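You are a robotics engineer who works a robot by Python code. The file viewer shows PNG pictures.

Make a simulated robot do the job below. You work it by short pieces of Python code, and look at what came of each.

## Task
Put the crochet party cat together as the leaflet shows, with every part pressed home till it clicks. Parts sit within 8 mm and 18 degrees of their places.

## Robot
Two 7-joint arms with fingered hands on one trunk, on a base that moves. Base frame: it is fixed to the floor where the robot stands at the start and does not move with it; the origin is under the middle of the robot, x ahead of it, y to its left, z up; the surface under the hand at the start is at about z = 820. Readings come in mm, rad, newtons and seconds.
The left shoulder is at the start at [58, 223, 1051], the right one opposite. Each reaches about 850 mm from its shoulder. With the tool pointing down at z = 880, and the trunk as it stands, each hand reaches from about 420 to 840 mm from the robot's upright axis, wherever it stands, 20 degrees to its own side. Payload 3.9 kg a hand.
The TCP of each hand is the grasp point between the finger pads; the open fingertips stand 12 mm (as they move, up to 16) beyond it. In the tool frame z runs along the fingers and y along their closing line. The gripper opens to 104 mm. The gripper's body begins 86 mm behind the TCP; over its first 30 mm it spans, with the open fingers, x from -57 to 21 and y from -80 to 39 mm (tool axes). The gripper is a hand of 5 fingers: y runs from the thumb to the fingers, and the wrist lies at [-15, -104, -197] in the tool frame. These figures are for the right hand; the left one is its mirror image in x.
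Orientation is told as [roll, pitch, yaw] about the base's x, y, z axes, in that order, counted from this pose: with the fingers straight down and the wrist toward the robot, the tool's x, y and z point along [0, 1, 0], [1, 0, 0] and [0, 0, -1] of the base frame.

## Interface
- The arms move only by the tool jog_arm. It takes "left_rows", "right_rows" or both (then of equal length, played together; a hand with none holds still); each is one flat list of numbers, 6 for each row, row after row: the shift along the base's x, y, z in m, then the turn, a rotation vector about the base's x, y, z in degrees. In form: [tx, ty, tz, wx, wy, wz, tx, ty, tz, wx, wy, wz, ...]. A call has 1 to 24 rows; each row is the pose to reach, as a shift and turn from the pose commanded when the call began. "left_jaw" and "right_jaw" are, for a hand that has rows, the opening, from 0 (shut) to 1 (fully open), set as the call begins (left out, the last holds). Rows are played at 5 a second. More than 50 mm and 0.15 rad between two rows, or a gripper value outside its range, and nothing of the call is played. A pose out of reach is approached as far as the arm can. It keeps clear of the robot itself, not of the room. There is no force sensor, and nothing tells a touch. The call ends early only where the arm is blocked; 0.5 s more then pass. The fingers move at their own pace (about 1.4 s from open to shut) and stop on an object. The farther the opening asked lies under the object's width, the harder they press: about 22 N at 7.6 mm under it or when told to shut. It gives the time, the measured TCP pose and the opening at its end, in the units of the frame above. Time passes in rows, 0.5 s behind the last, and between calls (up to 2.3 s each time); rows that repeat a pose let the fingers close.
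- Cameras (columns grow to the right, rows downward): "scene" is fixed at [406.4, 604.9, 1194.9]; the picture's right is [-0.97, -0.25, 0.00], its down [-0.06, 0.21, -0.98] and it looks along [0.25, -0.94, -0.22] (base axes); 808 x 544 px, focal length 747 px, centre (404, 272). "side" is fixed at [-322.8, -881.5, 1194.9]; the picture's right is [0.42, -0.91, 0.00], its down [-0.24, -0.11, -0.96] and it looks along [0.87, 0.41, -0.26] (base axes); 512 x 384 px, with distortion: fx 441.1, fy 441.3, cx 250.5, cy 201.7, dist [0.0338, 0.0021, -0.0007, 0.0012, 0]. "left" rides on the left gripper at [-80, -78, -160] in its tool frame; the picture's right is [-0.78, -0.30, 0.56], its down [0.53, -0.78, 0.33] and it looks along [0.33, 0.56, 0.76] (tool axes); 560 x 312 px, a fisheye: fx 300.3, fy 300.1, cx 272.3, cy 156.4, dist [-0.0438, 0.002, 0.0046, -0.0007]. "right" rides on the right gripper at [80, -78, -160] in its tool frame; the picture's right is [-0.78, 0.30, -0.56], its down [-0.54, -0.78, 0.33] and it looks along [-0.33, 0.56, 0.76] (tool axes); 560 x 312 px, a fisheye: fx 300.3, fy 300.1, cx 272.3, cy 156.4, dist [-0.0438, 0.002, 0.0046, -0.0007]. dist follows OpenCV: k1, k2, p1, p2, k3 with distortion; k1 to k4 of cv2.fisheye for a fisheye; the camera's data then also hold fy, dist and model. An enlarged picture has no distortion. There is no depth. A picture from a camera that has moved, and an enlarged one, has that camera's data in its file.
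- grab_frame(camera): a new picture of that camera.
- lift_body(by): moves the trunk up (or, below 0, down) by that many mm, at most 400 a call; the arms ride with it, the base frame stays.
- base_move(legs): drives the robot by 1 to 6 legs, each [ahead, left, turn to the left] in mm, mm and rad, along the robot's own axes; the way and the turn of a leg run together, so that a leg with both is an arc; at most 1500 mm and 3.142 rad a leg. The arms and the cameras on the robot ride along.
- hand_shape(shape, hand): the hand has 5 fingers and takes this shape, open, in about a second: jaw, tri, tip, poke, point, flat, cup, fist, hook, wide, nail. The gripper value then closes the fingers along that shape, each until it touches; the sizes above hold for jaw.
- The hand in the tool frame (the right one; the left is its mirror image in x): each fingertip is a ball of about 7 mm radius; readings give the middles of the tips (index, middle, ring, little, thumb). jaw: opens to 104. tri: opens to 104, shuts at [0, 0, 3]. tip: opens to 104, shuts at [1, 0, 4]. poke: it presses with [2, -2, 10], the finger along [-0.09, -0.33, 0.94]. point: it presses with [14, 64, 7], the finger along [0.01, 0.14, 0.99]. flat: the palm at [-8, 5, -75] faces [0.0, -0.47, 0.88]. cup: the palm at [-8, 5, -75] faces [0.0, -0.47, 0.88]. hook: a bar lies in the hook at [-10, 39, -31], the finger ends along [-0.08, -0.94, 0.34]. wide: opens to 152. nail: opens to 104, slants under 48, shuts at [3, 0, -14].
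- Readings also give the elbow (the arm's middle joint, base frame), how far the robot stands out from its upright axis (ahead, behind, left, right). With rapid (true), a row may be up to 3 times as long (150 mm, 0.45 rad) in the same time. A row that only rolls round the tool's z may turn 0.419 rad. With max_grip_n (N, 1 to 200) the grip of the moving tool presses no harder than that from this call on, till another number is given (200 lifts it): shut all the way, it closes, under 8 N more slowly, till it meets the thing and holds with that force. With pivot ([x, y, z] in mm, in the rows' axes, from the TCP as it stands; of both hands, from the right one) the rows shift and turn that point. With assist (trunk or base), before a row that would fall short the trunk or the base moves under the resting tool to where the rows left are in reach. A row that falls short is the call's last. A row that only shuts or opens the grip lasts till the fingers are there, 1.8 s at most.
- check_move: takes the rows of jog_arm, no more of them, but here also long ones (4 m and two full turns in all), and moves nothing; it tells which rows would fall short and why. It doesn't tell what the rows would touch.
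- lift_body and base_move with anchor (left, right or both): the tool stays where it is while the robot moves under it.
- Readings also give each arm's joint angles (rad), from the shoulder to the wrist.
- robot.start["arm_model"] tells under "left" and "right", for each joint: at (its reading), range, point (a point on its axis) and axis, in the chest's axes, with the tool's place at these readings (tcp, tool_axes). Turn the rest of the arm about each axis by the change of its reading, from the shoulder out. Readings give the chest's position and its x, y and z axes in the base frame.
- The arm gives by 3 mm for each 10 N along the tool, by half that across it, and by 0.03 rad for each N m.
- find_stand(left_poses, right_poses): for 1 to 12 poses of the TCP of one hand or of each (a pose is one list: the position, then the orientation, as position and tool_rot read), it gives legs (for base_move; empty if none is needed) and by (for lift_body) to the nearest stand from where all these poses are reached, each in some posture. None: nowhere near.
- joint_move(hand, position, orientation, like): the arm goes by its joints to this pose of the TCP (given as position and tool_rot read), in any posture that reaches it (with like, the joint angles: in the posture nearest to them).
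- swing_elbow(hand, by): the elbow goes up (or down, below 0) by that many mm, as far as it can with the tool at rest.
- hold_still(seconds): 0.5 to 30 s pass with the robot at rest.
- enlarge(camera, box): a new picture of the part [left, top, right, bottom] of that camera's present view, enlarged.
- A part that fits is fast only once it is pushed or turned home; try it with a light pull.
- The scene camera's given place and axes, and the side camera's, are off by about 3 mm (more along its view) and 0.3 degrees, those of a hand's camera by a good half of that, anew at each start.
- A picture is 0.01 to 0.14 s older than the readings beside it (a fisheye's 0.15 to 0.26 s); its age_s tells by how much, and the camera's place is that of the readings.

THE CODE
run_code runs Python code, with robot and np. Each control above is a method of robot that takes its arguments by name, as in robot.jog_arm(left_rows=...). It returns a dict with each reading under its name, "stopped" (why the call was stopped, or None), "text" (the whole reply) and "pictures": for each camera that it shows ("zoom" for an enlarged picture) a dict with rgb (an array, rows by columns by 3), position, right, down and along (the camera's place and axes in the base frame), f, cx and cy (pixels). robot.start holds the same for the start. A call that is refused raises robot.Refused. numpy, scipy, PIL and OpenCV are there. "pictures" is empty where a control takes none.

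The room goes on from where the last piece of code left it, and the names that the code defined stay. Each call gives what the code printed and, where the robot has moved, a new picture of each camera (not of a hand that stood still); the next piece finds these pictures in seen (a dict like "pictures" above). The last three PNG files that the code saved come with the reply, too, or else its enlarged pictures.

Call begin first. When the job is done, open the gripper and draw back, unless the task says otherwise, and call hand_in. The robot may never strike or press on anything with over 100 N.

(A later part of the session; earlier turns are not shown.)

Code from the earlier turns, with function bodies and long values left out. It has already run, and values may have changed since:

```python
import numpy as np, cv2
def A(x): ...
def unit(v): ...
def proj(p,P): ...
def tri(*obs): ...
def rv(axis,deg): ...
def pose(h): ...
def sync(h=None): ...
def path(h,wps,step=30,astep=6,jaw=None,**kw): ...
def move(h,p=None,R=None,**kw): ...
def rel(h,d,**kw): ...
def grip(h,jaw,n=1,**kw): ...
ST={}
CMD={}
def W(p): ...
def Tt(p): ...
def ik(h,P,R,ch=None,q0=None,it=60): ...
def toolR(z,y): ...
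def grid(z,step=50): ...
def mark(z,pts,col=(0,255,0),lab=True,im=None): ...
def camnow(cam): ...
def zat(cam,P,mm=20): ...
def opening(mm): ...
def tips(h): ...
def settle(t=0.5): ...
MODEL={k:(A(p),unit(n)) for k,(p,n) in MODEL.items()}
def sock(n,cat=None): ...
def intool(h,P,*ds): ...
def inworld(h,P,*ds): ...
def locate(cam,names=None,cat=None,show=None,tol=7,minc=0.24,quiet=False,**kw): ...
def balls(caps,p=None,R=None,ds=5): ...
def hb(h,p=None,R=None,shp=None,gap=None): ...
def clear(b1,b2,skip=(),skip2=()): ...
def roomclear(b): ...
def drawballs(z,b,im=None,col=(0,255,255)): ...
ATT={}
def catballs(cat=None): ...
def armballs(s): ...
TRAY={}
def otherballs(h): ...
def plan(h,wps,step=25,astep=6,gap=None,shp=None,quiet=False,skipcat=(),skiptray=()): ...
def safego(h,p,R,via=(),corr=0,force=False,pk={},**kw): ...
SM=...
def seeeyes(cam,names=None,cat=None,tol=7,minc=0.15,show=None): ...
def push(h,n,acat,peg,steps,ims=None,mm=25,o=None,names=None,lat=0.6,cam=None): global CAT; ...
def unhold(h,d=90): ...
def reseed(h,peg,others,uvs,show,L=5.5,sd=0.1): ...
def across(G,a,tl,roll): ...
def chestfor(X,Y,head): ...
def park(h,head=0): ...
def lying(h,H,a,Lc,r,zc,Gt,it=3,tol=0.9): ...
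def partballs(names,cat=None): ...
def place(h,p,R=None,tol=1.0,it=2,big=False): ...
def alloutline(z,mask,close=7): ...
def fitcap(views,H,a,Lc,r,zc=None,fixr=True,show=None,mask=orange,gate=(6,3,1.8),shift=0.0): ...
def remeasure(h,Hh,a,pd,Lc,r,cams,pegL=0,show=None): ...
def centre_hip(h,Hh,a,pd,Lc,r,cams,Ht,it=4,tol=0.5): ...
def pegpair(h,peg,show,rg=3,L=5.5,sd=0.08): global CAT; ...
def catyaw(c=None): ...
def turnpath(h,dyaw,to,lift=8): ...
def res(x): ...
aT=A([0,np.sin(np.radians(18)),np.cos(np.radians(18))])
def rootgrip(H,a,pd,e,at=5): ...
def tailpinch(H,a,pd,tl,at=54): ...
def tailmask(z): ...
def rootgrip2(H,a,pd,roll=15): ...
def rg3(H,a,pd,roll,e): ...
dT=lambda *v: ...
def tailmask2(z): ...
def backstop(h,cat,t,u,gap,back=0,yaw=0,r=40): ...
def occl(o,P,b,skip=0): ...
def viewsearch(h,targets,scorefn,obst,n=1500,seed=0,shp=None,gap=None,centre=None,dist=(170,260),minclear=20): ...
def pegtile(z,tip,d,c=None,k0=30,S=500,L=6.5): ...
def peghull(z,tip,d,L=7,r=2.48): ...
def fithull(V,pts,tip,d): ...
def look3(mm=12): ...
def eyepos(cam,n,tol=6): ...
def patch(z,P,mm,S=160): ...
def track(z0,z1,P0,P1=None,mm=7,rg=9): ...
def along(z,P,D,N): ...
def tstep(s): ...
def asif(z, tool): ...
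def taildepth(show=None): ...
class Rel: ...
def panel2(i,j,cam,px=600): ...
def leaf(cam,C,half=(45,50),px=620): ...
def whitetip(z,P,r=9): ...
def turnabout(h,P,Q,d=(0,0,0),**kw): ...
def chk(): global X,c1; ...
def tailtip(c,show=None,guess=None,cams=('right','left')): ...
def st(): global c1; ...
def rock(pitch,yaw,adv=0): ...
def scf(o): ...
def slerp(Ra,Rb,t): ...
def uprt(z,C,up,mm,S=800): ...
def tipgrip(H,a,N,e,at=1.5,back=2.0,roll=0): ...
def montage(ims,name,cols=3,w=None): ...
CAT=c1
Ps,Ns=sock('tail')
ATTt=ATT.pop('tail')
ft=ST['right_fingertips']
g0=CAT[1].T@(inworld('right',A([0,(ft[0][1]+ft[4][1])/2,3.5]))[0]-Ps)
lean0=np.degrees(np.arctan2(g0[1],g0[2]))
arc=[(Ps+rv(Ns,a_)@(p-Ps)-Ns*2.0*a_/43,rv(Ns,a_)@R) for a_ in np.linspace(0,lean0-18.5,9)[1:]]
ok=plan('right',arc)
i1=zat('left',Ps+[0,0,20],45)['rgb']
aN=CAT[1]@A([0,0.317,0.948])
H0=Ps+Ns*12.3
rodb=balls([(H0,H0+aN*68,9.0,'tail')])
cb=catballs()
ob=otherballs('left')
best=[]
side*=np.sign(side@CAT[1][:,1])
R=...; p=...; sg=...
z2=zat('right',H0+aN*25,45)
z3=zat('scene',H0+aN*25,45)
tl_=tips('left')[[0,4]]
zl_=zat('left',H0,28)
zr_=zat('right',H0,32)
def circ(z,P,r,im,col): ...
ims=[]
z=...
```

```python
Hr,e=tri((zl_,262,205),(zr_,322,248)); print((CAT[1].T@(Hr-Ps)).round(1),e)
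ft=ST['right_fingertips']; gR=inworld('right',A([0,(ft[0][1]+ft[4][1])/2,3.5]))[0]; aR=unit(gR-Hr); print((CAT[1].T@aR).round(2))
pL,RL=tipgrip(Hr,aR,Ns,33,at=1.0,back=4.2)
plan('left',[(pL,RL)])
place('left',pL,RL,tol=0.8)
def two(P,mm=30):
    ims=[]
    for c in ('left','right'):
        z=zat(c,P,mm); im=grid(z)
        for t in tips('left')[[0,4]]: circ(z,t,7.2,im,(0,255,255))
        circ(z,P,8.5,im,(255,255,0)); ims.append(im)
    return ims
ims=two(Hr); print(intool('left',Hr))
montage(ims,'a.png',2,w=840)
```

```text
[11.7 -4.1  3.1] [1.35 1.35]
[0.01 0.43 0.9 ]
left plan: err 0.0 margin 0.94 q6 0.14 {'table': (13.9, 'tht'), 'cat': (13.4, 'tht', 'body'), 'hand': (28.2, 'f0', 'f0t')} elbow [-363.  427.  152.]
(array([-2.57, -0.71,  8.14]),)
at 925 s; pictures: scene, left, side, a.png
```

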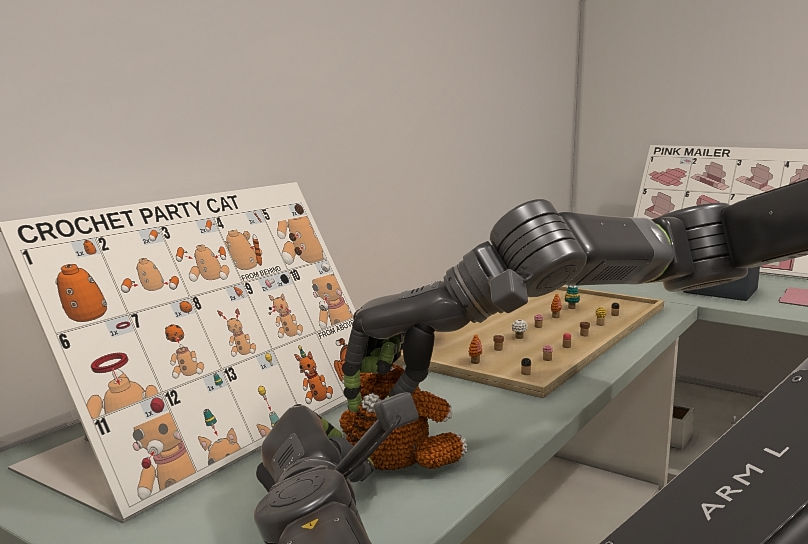

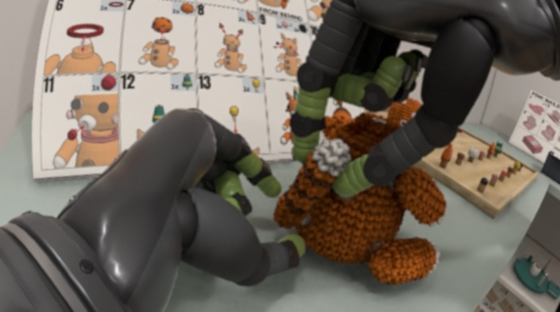

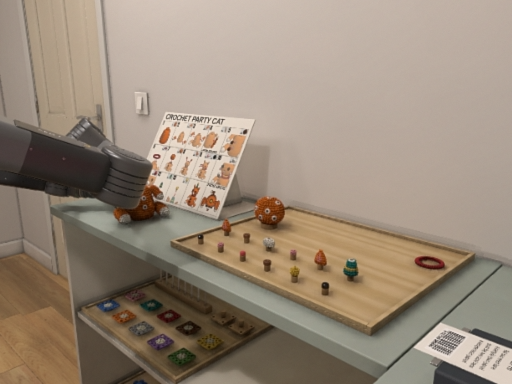

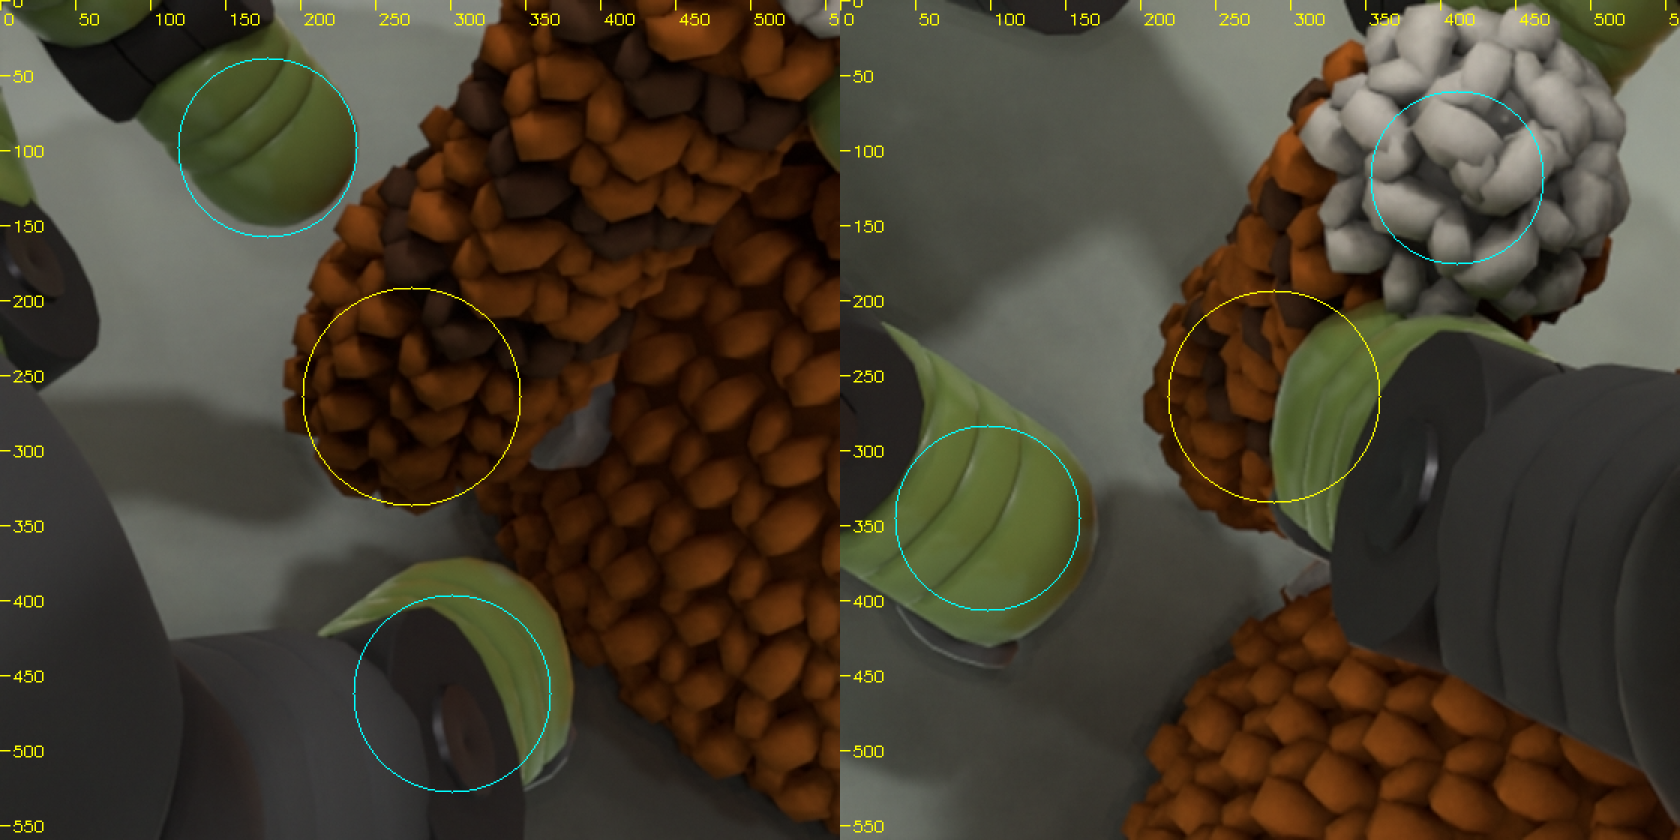

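```python
rel('left',-Ns*0.7); grip('left',0.0,n=4,max_grip_n=3); grip('left',0.0,n=2,max_grip_n=10); settle(); ft=ST['left_fingertips']; print(ft[0],ft[4])
ims=two(Hr); settle(1.5); ft=ST['left_fingertips']; print(ft[0],ft[4]); ims+=two(Hr)
montage(ims,'a.png',4,w=480)
```

```text
[0.5, 13.3, 4.5] [0.5, -11.7, 3.1]
[0.5, 13.3, 4.5] [0.5, -11.7, 3.1]
at 930 s; pictures: scene, left, side, a.png
```

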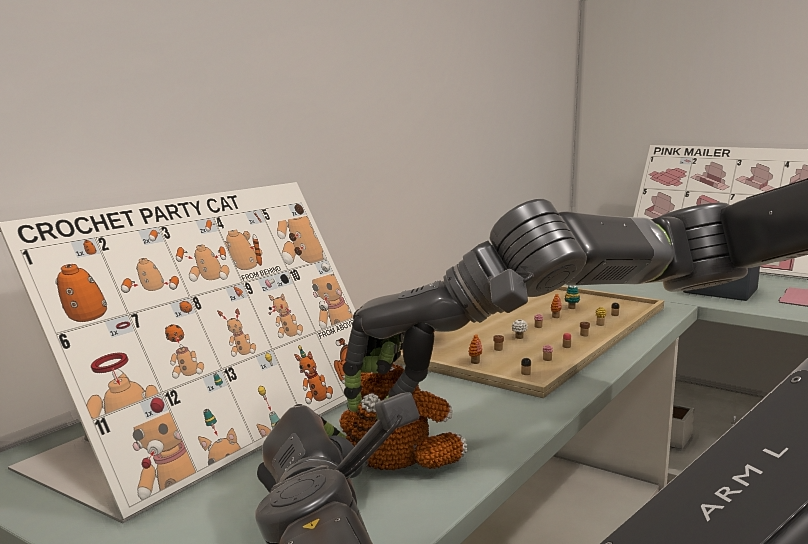

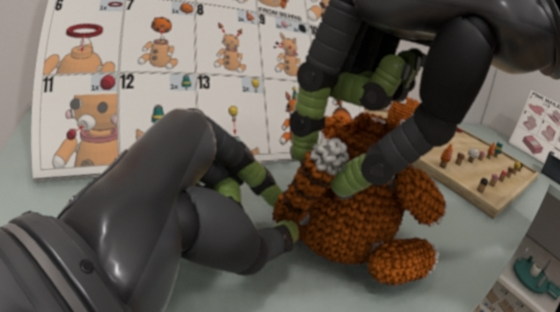

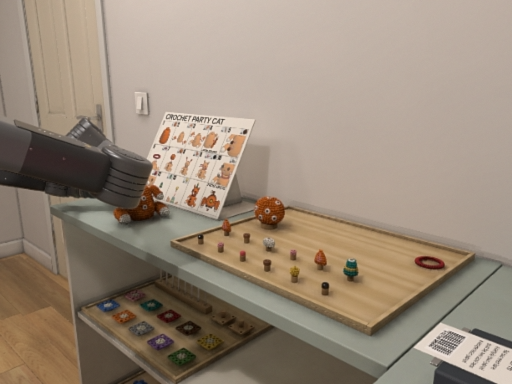

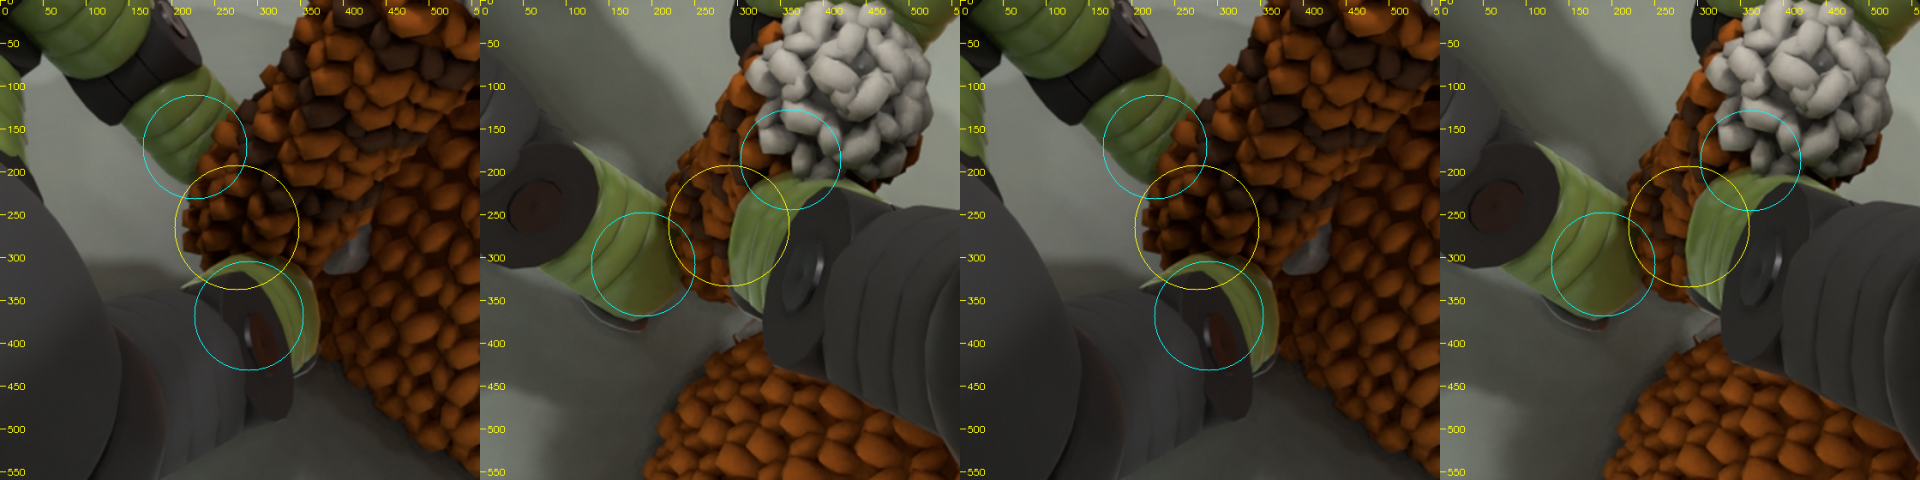

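```python
grip('right',opening(22),n=3); settle(1.0); ft=ST['left_fingertips']; print(ft[0],ft[4]); i1=zat('left',Hr+aR*20,40)['rgb']
assert ft[0][1]-ft[4][1]>23
grip('right',opening(36),n=2); sync('right'); p,R=CMD['right']
move('right',p-R[:,2]*50,R,step=15)
ATT['tail']=ATTt
pb,Rb=backstop('right',CAT,45,29,20,back=14)
p,R=pose('right'); grip('right',opening(20))
safego('right',pb,Rb,via=[(W([-40,-50,165]),slerp(R,Rb,0.5)),(pb-Rb[:,2]*70,Rb)],step=25)
c1=locate('right',tol=9); ft=ST['left_fingertips']; print(ft[0],ft[4])
ims=[i1]; X=Hr+aR*66; X,q=tailtip(c1,ims,X)
montage(ims+[zat('left',Hr,30)['rgb']],'a.png',4)
```

```text
[0.5, 13.3, 4.5] [0.3, -13.3, 3.0]
right plan: err 0.0 margin 0.52 q6 -0.85 {'table': (20.0, 'f3'), 'cat': (12.9, 'f0t', 'body')} elbow [-354. -400.  102.]
cat by ['right'] ['neck', 'b1', 'b2'] T [-14.55   6.04   0.43] rpy [ 0.1  -0.19 82.68] res 0.02 sd [0.3 0.1 0.3 0.3 0.3 0.4]
[0.5, 13.3, 4.5] [0.3, -13.3, 3.0]
   tail tip from socket [13.1 29.3 62.5] lean 25.1 miss [0.5 0.5]
at 940 s; pictures: scene, right, side, a.png
```

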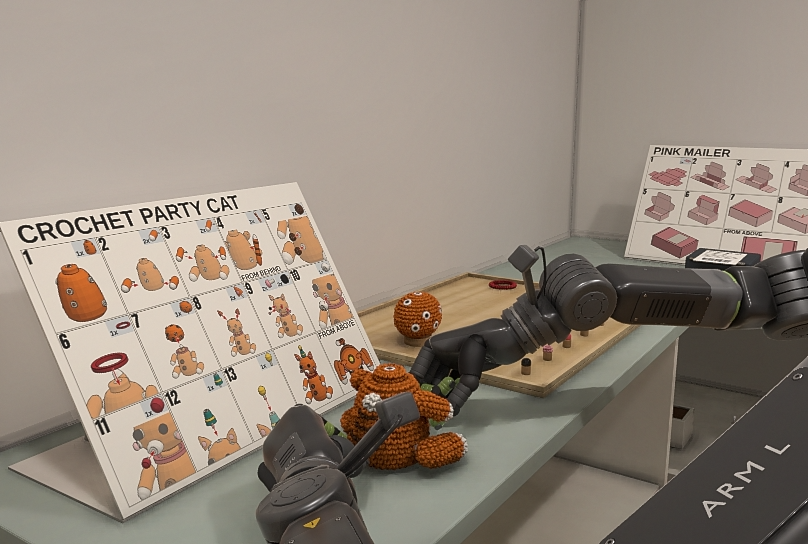

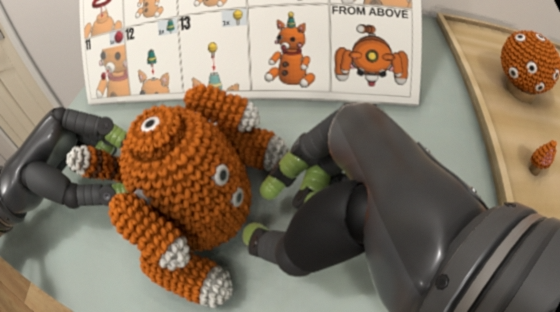

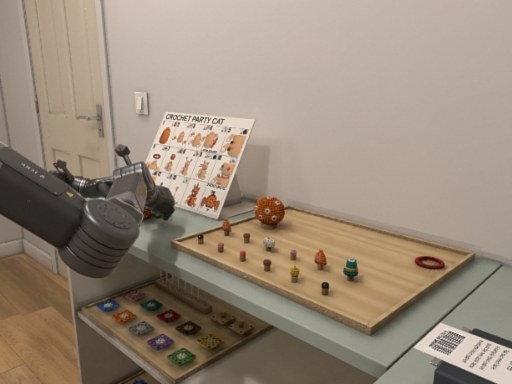

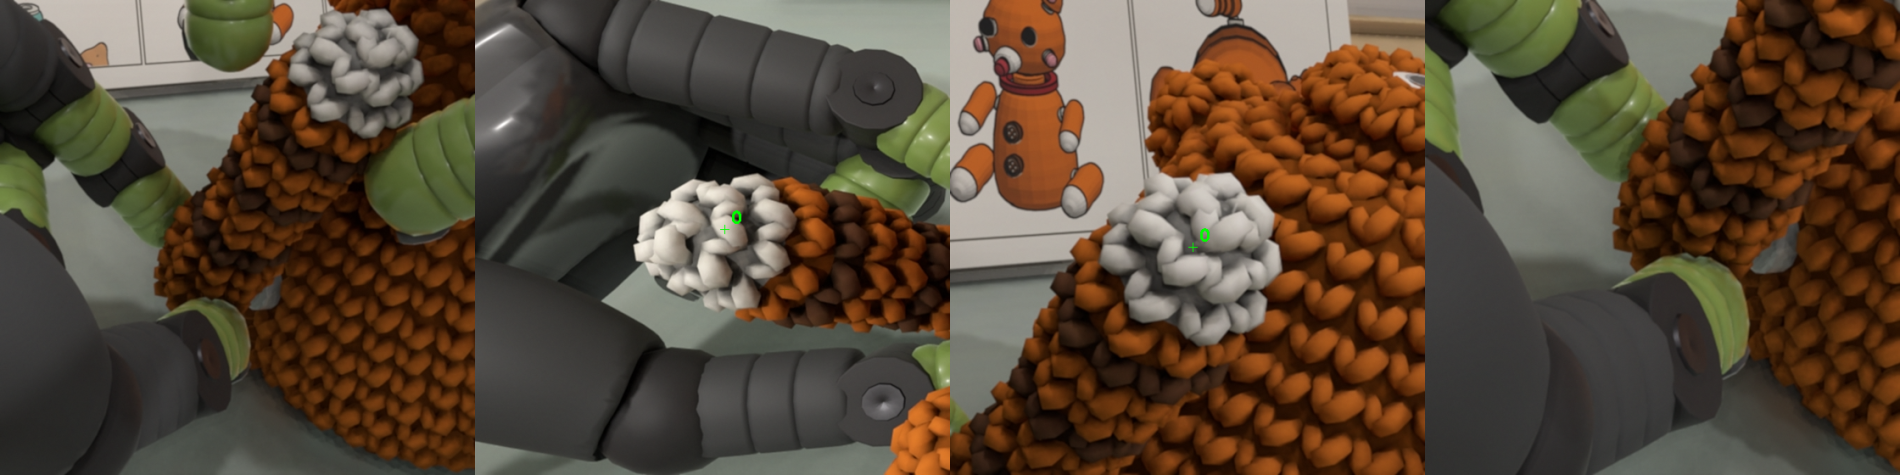

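```python
Ps,Ns=sock('tail',c1); turnabout('left',Ps,rv(Ns,6.5),step=2,astep=2); settle(); X=Ps+rv(Ns,6.5)@(X-Ps)
c1=locate('right',cat=c1); X,q=tailtip(c1,None,X)
pb,Rb=backstop('right',c1,45,29,20,back=1.0); place('right',pb,Rb); c1=locate('right',cat=c1)
Ps,Ns=sock('tail',c1); lc=camnow('left')['position']
body=[c1[0]+c1[1]@[r*np.cos(np.radians(az)),r*np.sin(np.radians(az)),u] for az,u,r in ((24,30,40),(28,40,39),(32,22,39.5))]
T=Ps+Ns*12+c1[1]@aT*8; T=T+unit(lc-T)*9
rl=Rel('left',body,[T],Ns,mm=30); i0=mark(rl.z,proj(rl.z,body+[T])); ims=[i0]
sync()
for s in (2,2,2,2,2):
    rel('left',-Ns*s,step=3); settle(); st(); ims.append(rl.im); print('   sep %.1f'%(ST['left_fingertips'][0][1]-ST['left_fingertips'][4][1]))
montage(ims,'a.png',3)
```

```text
cat by ['right'] ['neck', 'b1', 'b2'] T [-14.54   5.32   0.37] rpy [-0.   -0.11 81.87] res 0.00 sd [0.3 0.1 0.3 0.3 0.3 0.4]
   tail tip from socket [14.8 23.8 66.4] lean 19.7 miss [0.2 0.2]
cat by ['right'] ['neck', 'b1', 'b2'] T [-16.5    5.55  -0.54] rpy [ 1.02  0.14 83.15] res 0.02 sd [0.3 0.1 0.3 0.3 0.3 0.5]
lag [ 1.7 -0.   0. ] right [0.1 0.  0.1] cat [-16.4   5.6  -0.6] [ 1.   0.2 82.9]
  body came [0. 0. 0.] part slipped [0.] q 0.92 => in by 0.00
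   sep 25.1
lag [ 3.2 -0.2  0.1] right [-0.1 -0.2  0.1] cat [-16.1   5.4  -0.6] [ 1.   0.2 82.6]
  body came [0.6 0.6 0.7] part slipped [0.3] q 0.94 => in by 0.32
   sep 25.3
lag [ 4.5 -0.6  1.4] right [-1.8 -0.7 -0.5] cat [-16.2   3.7  -1.2] [ 1.2  0.2 82.8]
  body came [1. 1. 1.] part slipped [0.7] q 0.95 => in by 0.34
   sep 25.3
lag [ 5.  -1.1  1.2] right [-2.2 -1.5  0.1] cat [-15.4   3.   -0.6] [ 1.   0.2 82.8]
  body came [1.4 1.4 1.4] part slipped [0.9] q 0.95 => in by 0.49
   sep 25.4
lag [ 6.5 -2.5  0.9] right [-3.4 -0.2  0.4] cat [-16.4   1.8  -0.4] [ 0.9  0.3 82.5]
  body came [1.6 1.7 1.6] part slipped [1.] q 0.96 => in by 0.62
   sep 25.2
at 950 s; pictures: scene, right, left, side, a.png
```

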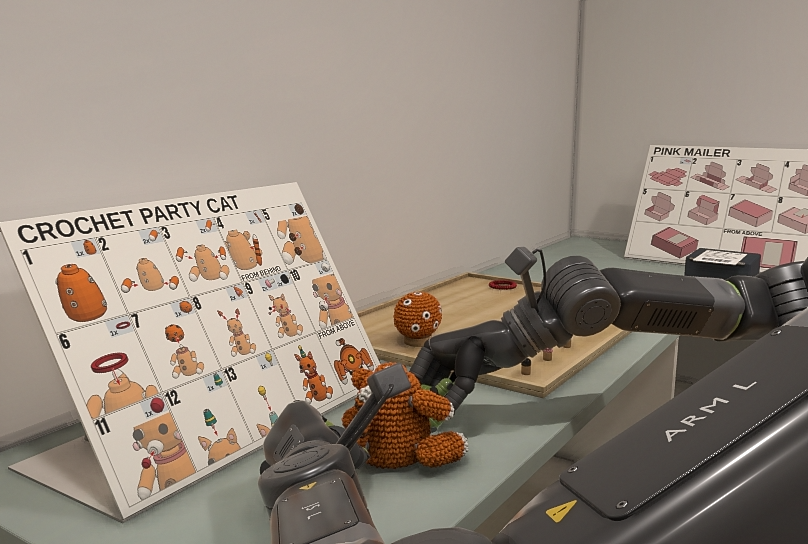

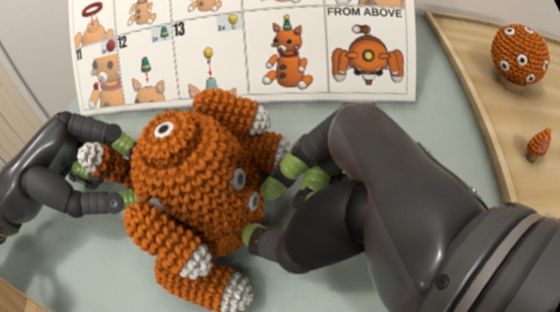

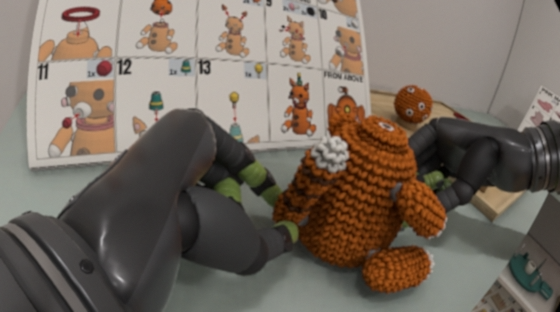

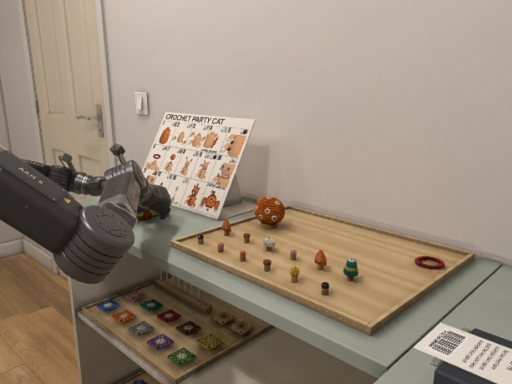

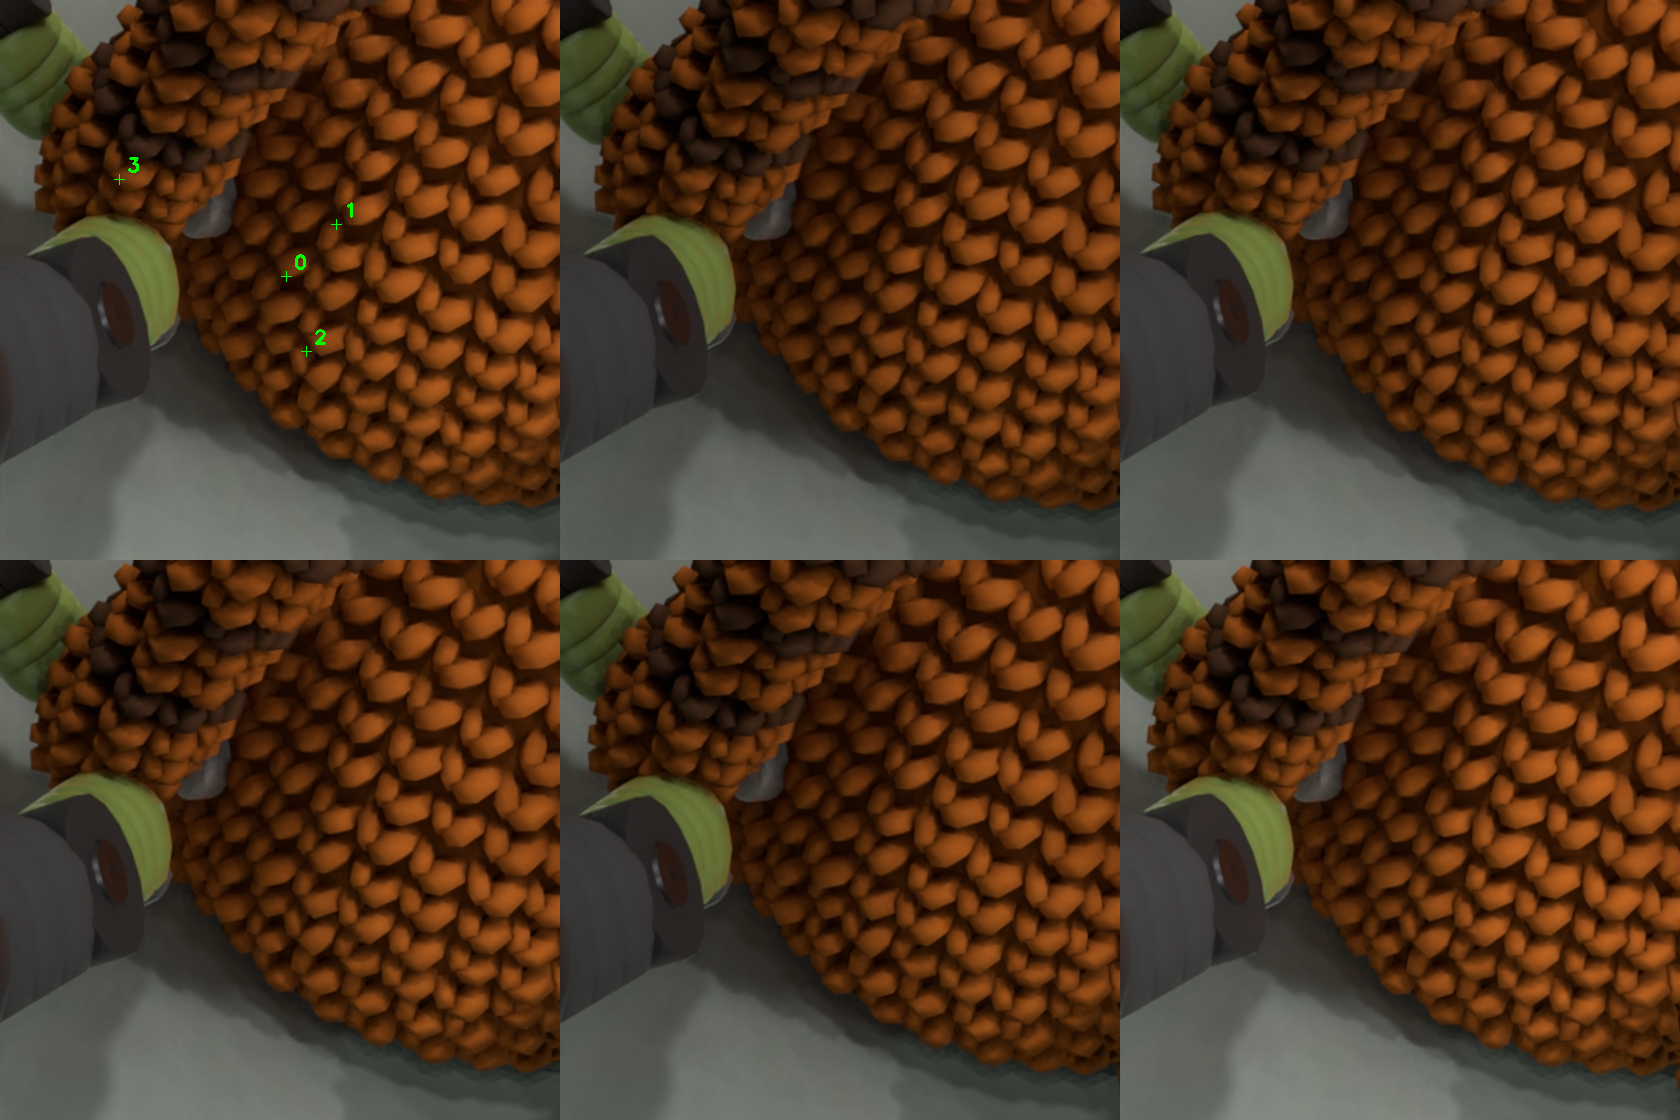

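```python
pB,RB=CMD['left']; Yc=c1[1][:,1]; Zc=A([0,0,1.]); ims=[]
for dy,dz in ((-2.5,0),(-2.5,2.5),(-5,1),(-2.5,-2),(0,-1),(-2.5,0.5)):
    move('left',pB+Yc*dy+Zc*dz,RB,step=1.5); settle(); print(dy,dz,end=' '); st(); ims.append(rl.im)
montage(ims,'a.png',3)
```

```text
-2.5 0 lag [5.7 0.5 1.3] right [-3.6 -1.4  0.3] cat [-14.6   1.5  -0.5] [ 0.9  0.2 81.8]
  body came [1.8 1.8 1.8] part slipped [1.] q 0.96 => in by 0.79
-2.5 2.5 lag [ 4.5 -0.5  0.8] right [-3.3 -1.5  0.3] cat [-14.    2.2   0.4] [ 0.4 -0.7 80.2]
  body came [4.  3.9 4.3] part slipped [-0.2] q 0.82 => in by 4.11
-5 1 lag [ 6.1 -1.4  0.5] right [-3.3 -0.  -1.2] cat [-14.4   3.6  -1.1] [ 0.6 -0.4 76.8]
  body came [4.2 4.3 4.5] part slipped [0.5] q 0.91 => in by 3.77
-2.5 -2 lag [ 5.7 -1.5  0.7] right [-4.9 -1.3 -1.5] cat [-14.6   0.4  -1.9] [ 1.2  0.1 80.1]
  body came [3.  3.  3.1] part slipped [-0.4] q 0.95 => in by 3.44
0 -1 lag [ 3.6 -2.   0.5] right [-5.  -1.3 -1.7] cat [-16.1  -0.3  -2. ] [ 1.   0.3 81.3]
  body came [3.  3.  3.1] part slipped [-0.5] q 0.93 => in by 3.52
-2.5 0.5 lag [ 4.  -0.2  0.6] right [-5.1 -1.7 -2. ] cat [-15.6   0.1  -2.1] [ 0.5  0.3 79.6]
  body came [3.4 3.5 3.6] part slipped [-0.1] q 0.95 => in by 3.62
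at 958 s; pictures: scene, right, side, a.png
```

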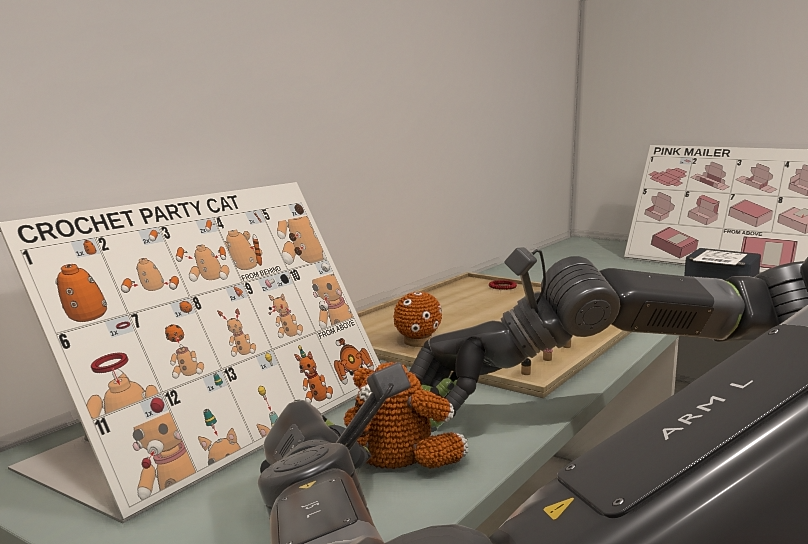

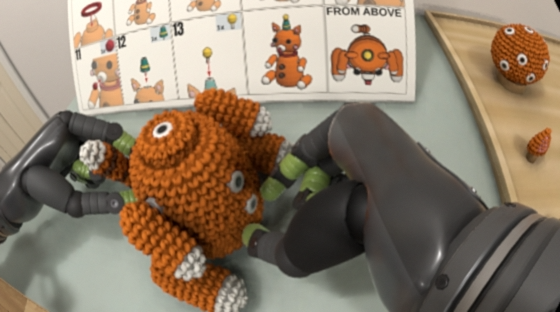

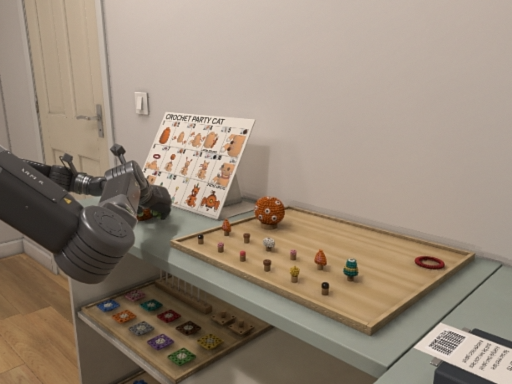

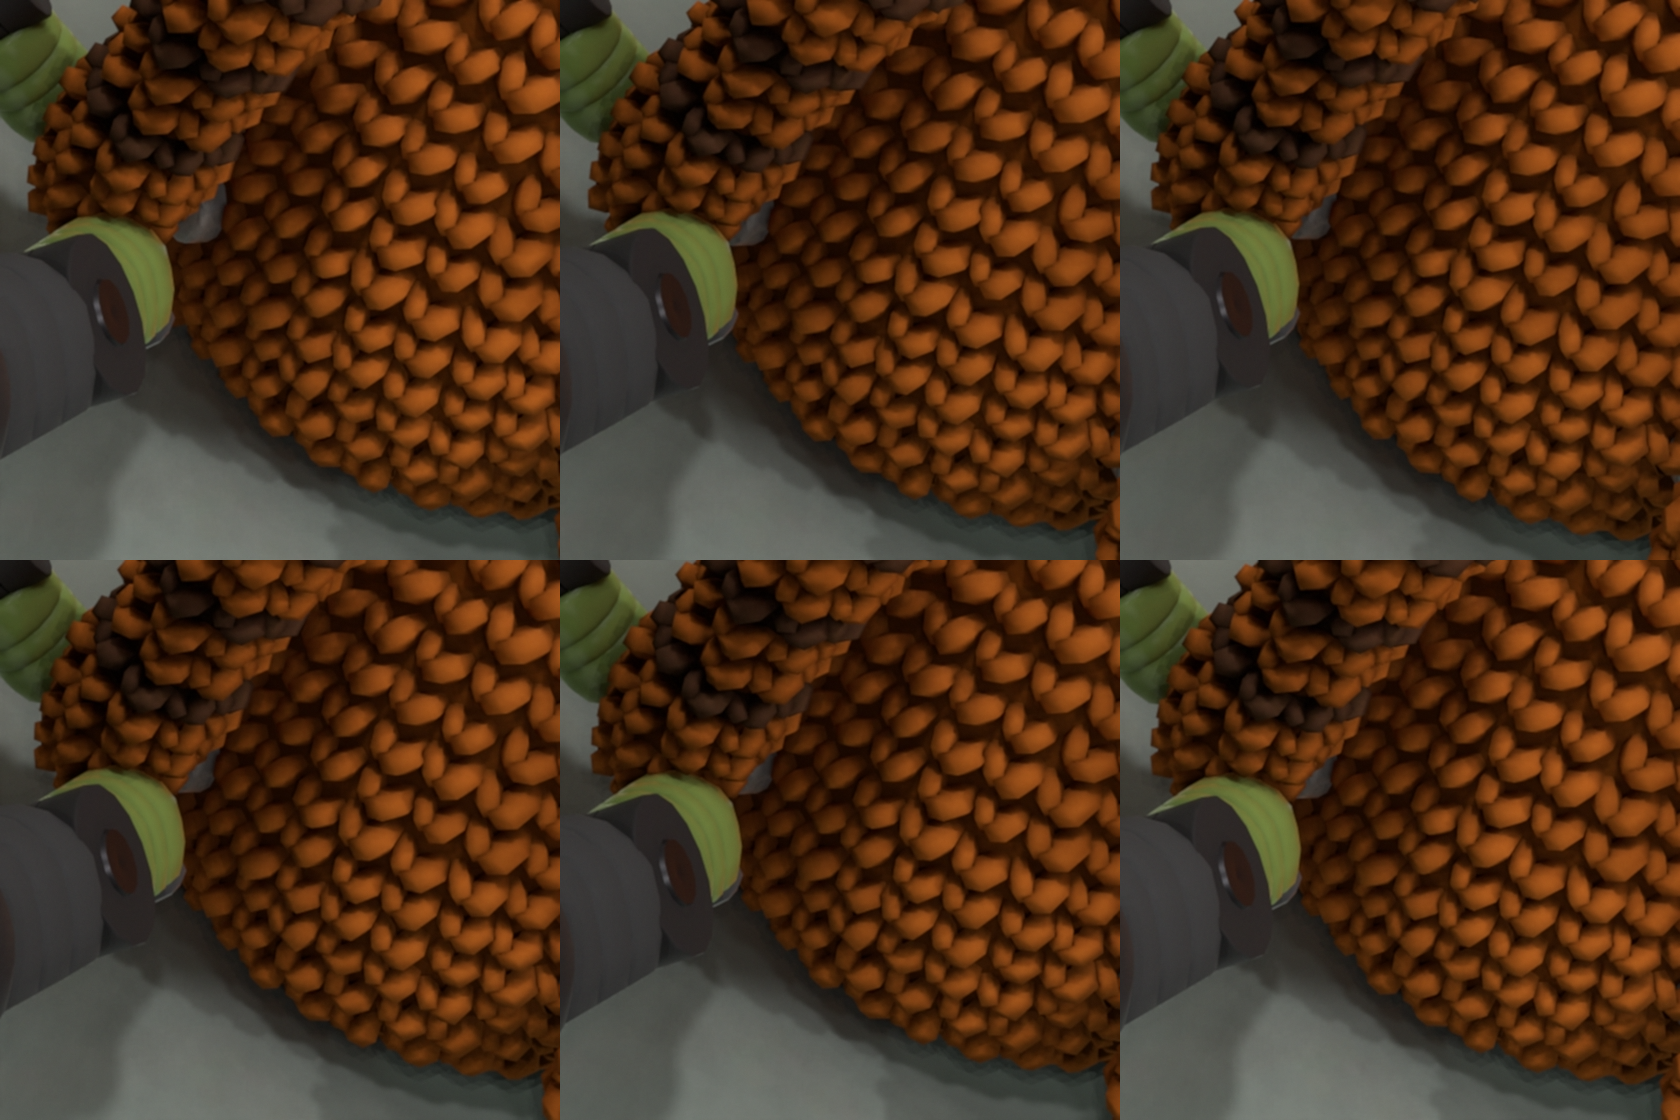

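```python
move('left',pB+Yc*(-2.5)+Zc*2.5-Ns*2,RB,step=1.5); settle(); st()
move('left',pB+Yc*(-2)+Zc*1.0+Ns*9,RB,step=3); settle(); st(); X,q=tailtip(c1,None,X-Ns*4)
rel('left',Ns*4,step=3); settle(); st(); X,q=tailtip(c1,None,X+Ns*4)
za=zat('right',(X+sock('neck',c1)[0])/2,45)
Ps,Ns=sock('tail',c1); grip('left',0.0,n=1,max_grip_n=5)
turnabout('left',Ps,rv(Ns,6),step=2,astep=2); settle(); st(); X,q=tailtip(c1,None,X); zb=zat('right',(X+sock('neck',c1)[0])/2,45)
turnabout('left',Ps,rv(Ns,-6),step=2,astep=2); settle(); st(); X,q=tailtip(c1,None,X)
montage([za['rgb'],zb['rgb'],rl.im],'a.png',3)
```

```text
lag [5.2 0.6 0.4] right [-4.7 -1.6 -1.9] cat [-15.5   1.1  -1.5] [ 0.7 -0.8 79.4]
  body came [4.2 4.1 4.5] part slipped [0.2] q 0.93 => in by 3.98
lag [-0.5 -1.   1. ] right [-0.5 -0.1 -0.9] cat [-16.6   6.2  -0.2] [ 1.  -0.8 79.7]
  body came [2.9 2.8 3.3] part slipped [-0.9] q 0.92 => in by 3.79
   tail tip from socket [11.1 22.8 67.6] lean 18.6 miss [0.3 0.3]
lag [-1.5  0.8 -1.3] right [ 1.7 -0.6 -0.3] cat [-16.4   9.6   0.4] [ 1.  -0.4 79.1]
  body came [2.1 2.2 2.3] part slipped [-1.5] q 0.93 => in by 3.70
   tail tip from socket [11.4 22.  67.5] lean 18.1 miss [0.4 0.4]
lag [ 0.3 -0.8 -0.5] right [ 1.6 -0.5 -0.4] cat [-16.8   9.4   0.5] [ 1.2 -0.5 78.6]
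  body came [ 2.9 -0.6  3.8] part slipped [-2.] q 0.59 => in by 4.87
   tail tip from socket [11.2 21.9 67. ] lean 18.1 miss [0.2 0.2]
lag [ 0.  -1.1  0.2] right [ 1.5 -0.7 -0.4] cat [-16.8   8.7   0.7] [ 1.3 -1.  78.2]
  body came [1.5 1.4 1.9] part slipped [-2.5] q 0.90 => in by 4.04
   tail tip from socket [11.7 21.5 67.3] lean 17.7 miss [0.4 0.4]
at 967 s; pictures: scene, right, left, side, a.png
```

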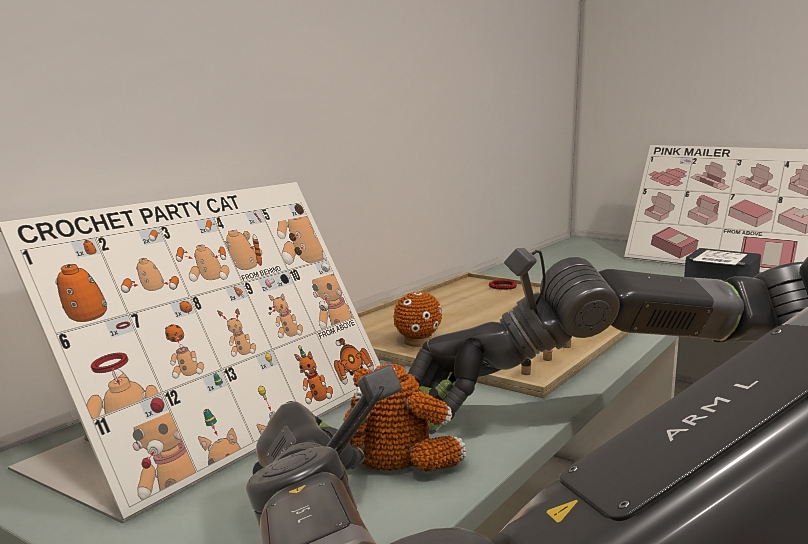

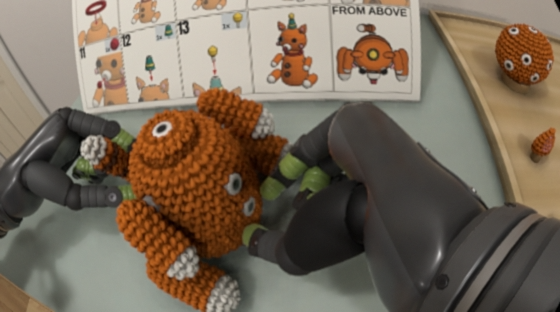

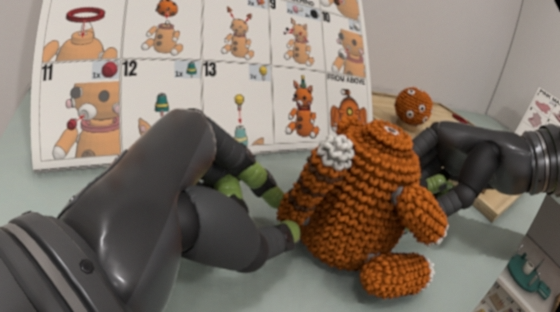

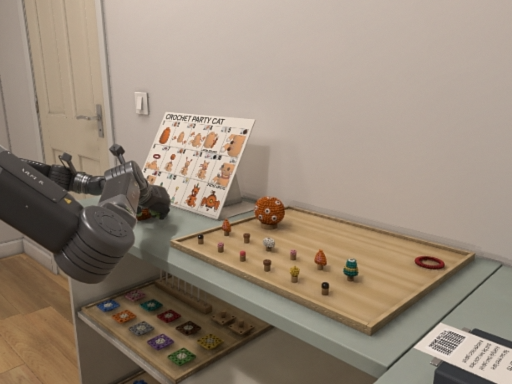

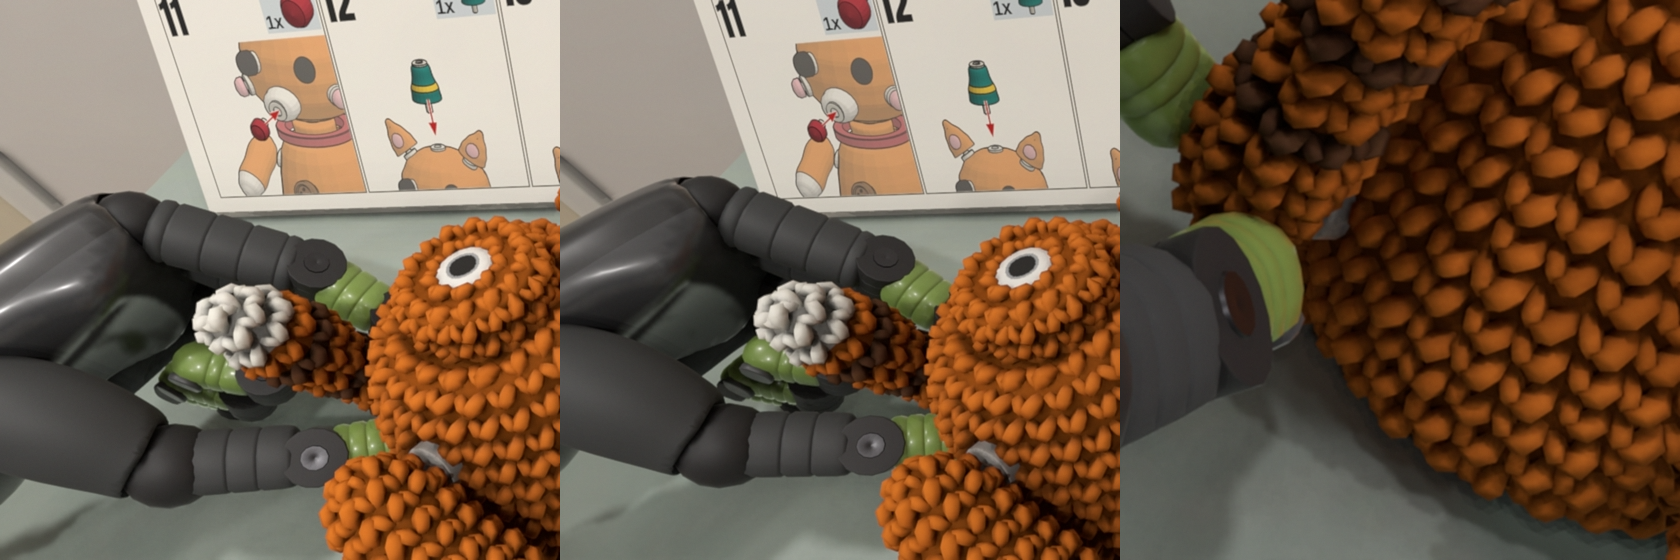

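```python
grip('left',opening(36),n=3); settle(1.0); X,q=tailtip(c1,None,X)
sync(); p,R=CMD['left']; move('left',p+Ns*35+[0,0,12],R,step=12)
p,R=CMD['right']; move('right',p-R[:,2]*50,R,step=20); settle()
CAT=locate('right',cat=c1,sr=(.5,.5,8)); X,q=tailtip(CAT,None,X)
ATT['tail']=[(MODEL['tail'][0]+A([10,0,0]),MODEL['tail'][0]+A([10,0,0])+aT*69,10.3,'tail')]
print(SM if isinstance(SM,dict) else type(SM)); print(list(TRAY)); print(TRAY.get('btn2'))
montage([zat('scene',CAT[0]+[0,0,55],75)['rgb'],zat('left',CAT[0]+[0,0,55],75)['rgb']],'a.png',2)
```

```text
tail tip from socket [11.6 21.6 66.5] lean 18.0 miss [0.6 0.6]
cat by ['right'] ['neck', 'b1', 'b2'] T [-17.1    6.47   0.76] rpy [ 0.24 -0.27 76.55] res 0.05 sd [0.3 0.2 0.4 0.3 0.3 0.4]
   tail tip from socket [10.3 24.2 67.6] lean 19.7 miss [0.5 0.5]
{'eye1': (-32, -289), 'cheek1': (-32, -359), 'nose': (-32, -429), 'btn1': (-32, -499), 'pom': (-32, -569), 'eye2': (-32, -639), 'ear1': (49, -289), 'btn2': (49, -359), 'muzzle': (49, -429), 'cheek2': (49, -499), 'ear2': (49, -569), 'hat': (49, -639)}
['eye1', 'cheek1', 'nose', 'btn1', 'pom', 'eye2', 'ear1', 'btn2', 'muzzle', 'cheek2', 'ear2', 'hat', 'head']
[(array([ 546.79, -466.56,  832.  ]), array([ 546.79, -466.56,  846.8 ]), 7, 'btn2')]
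at 973 s; pictures: scene, right, left, side, a.png
```

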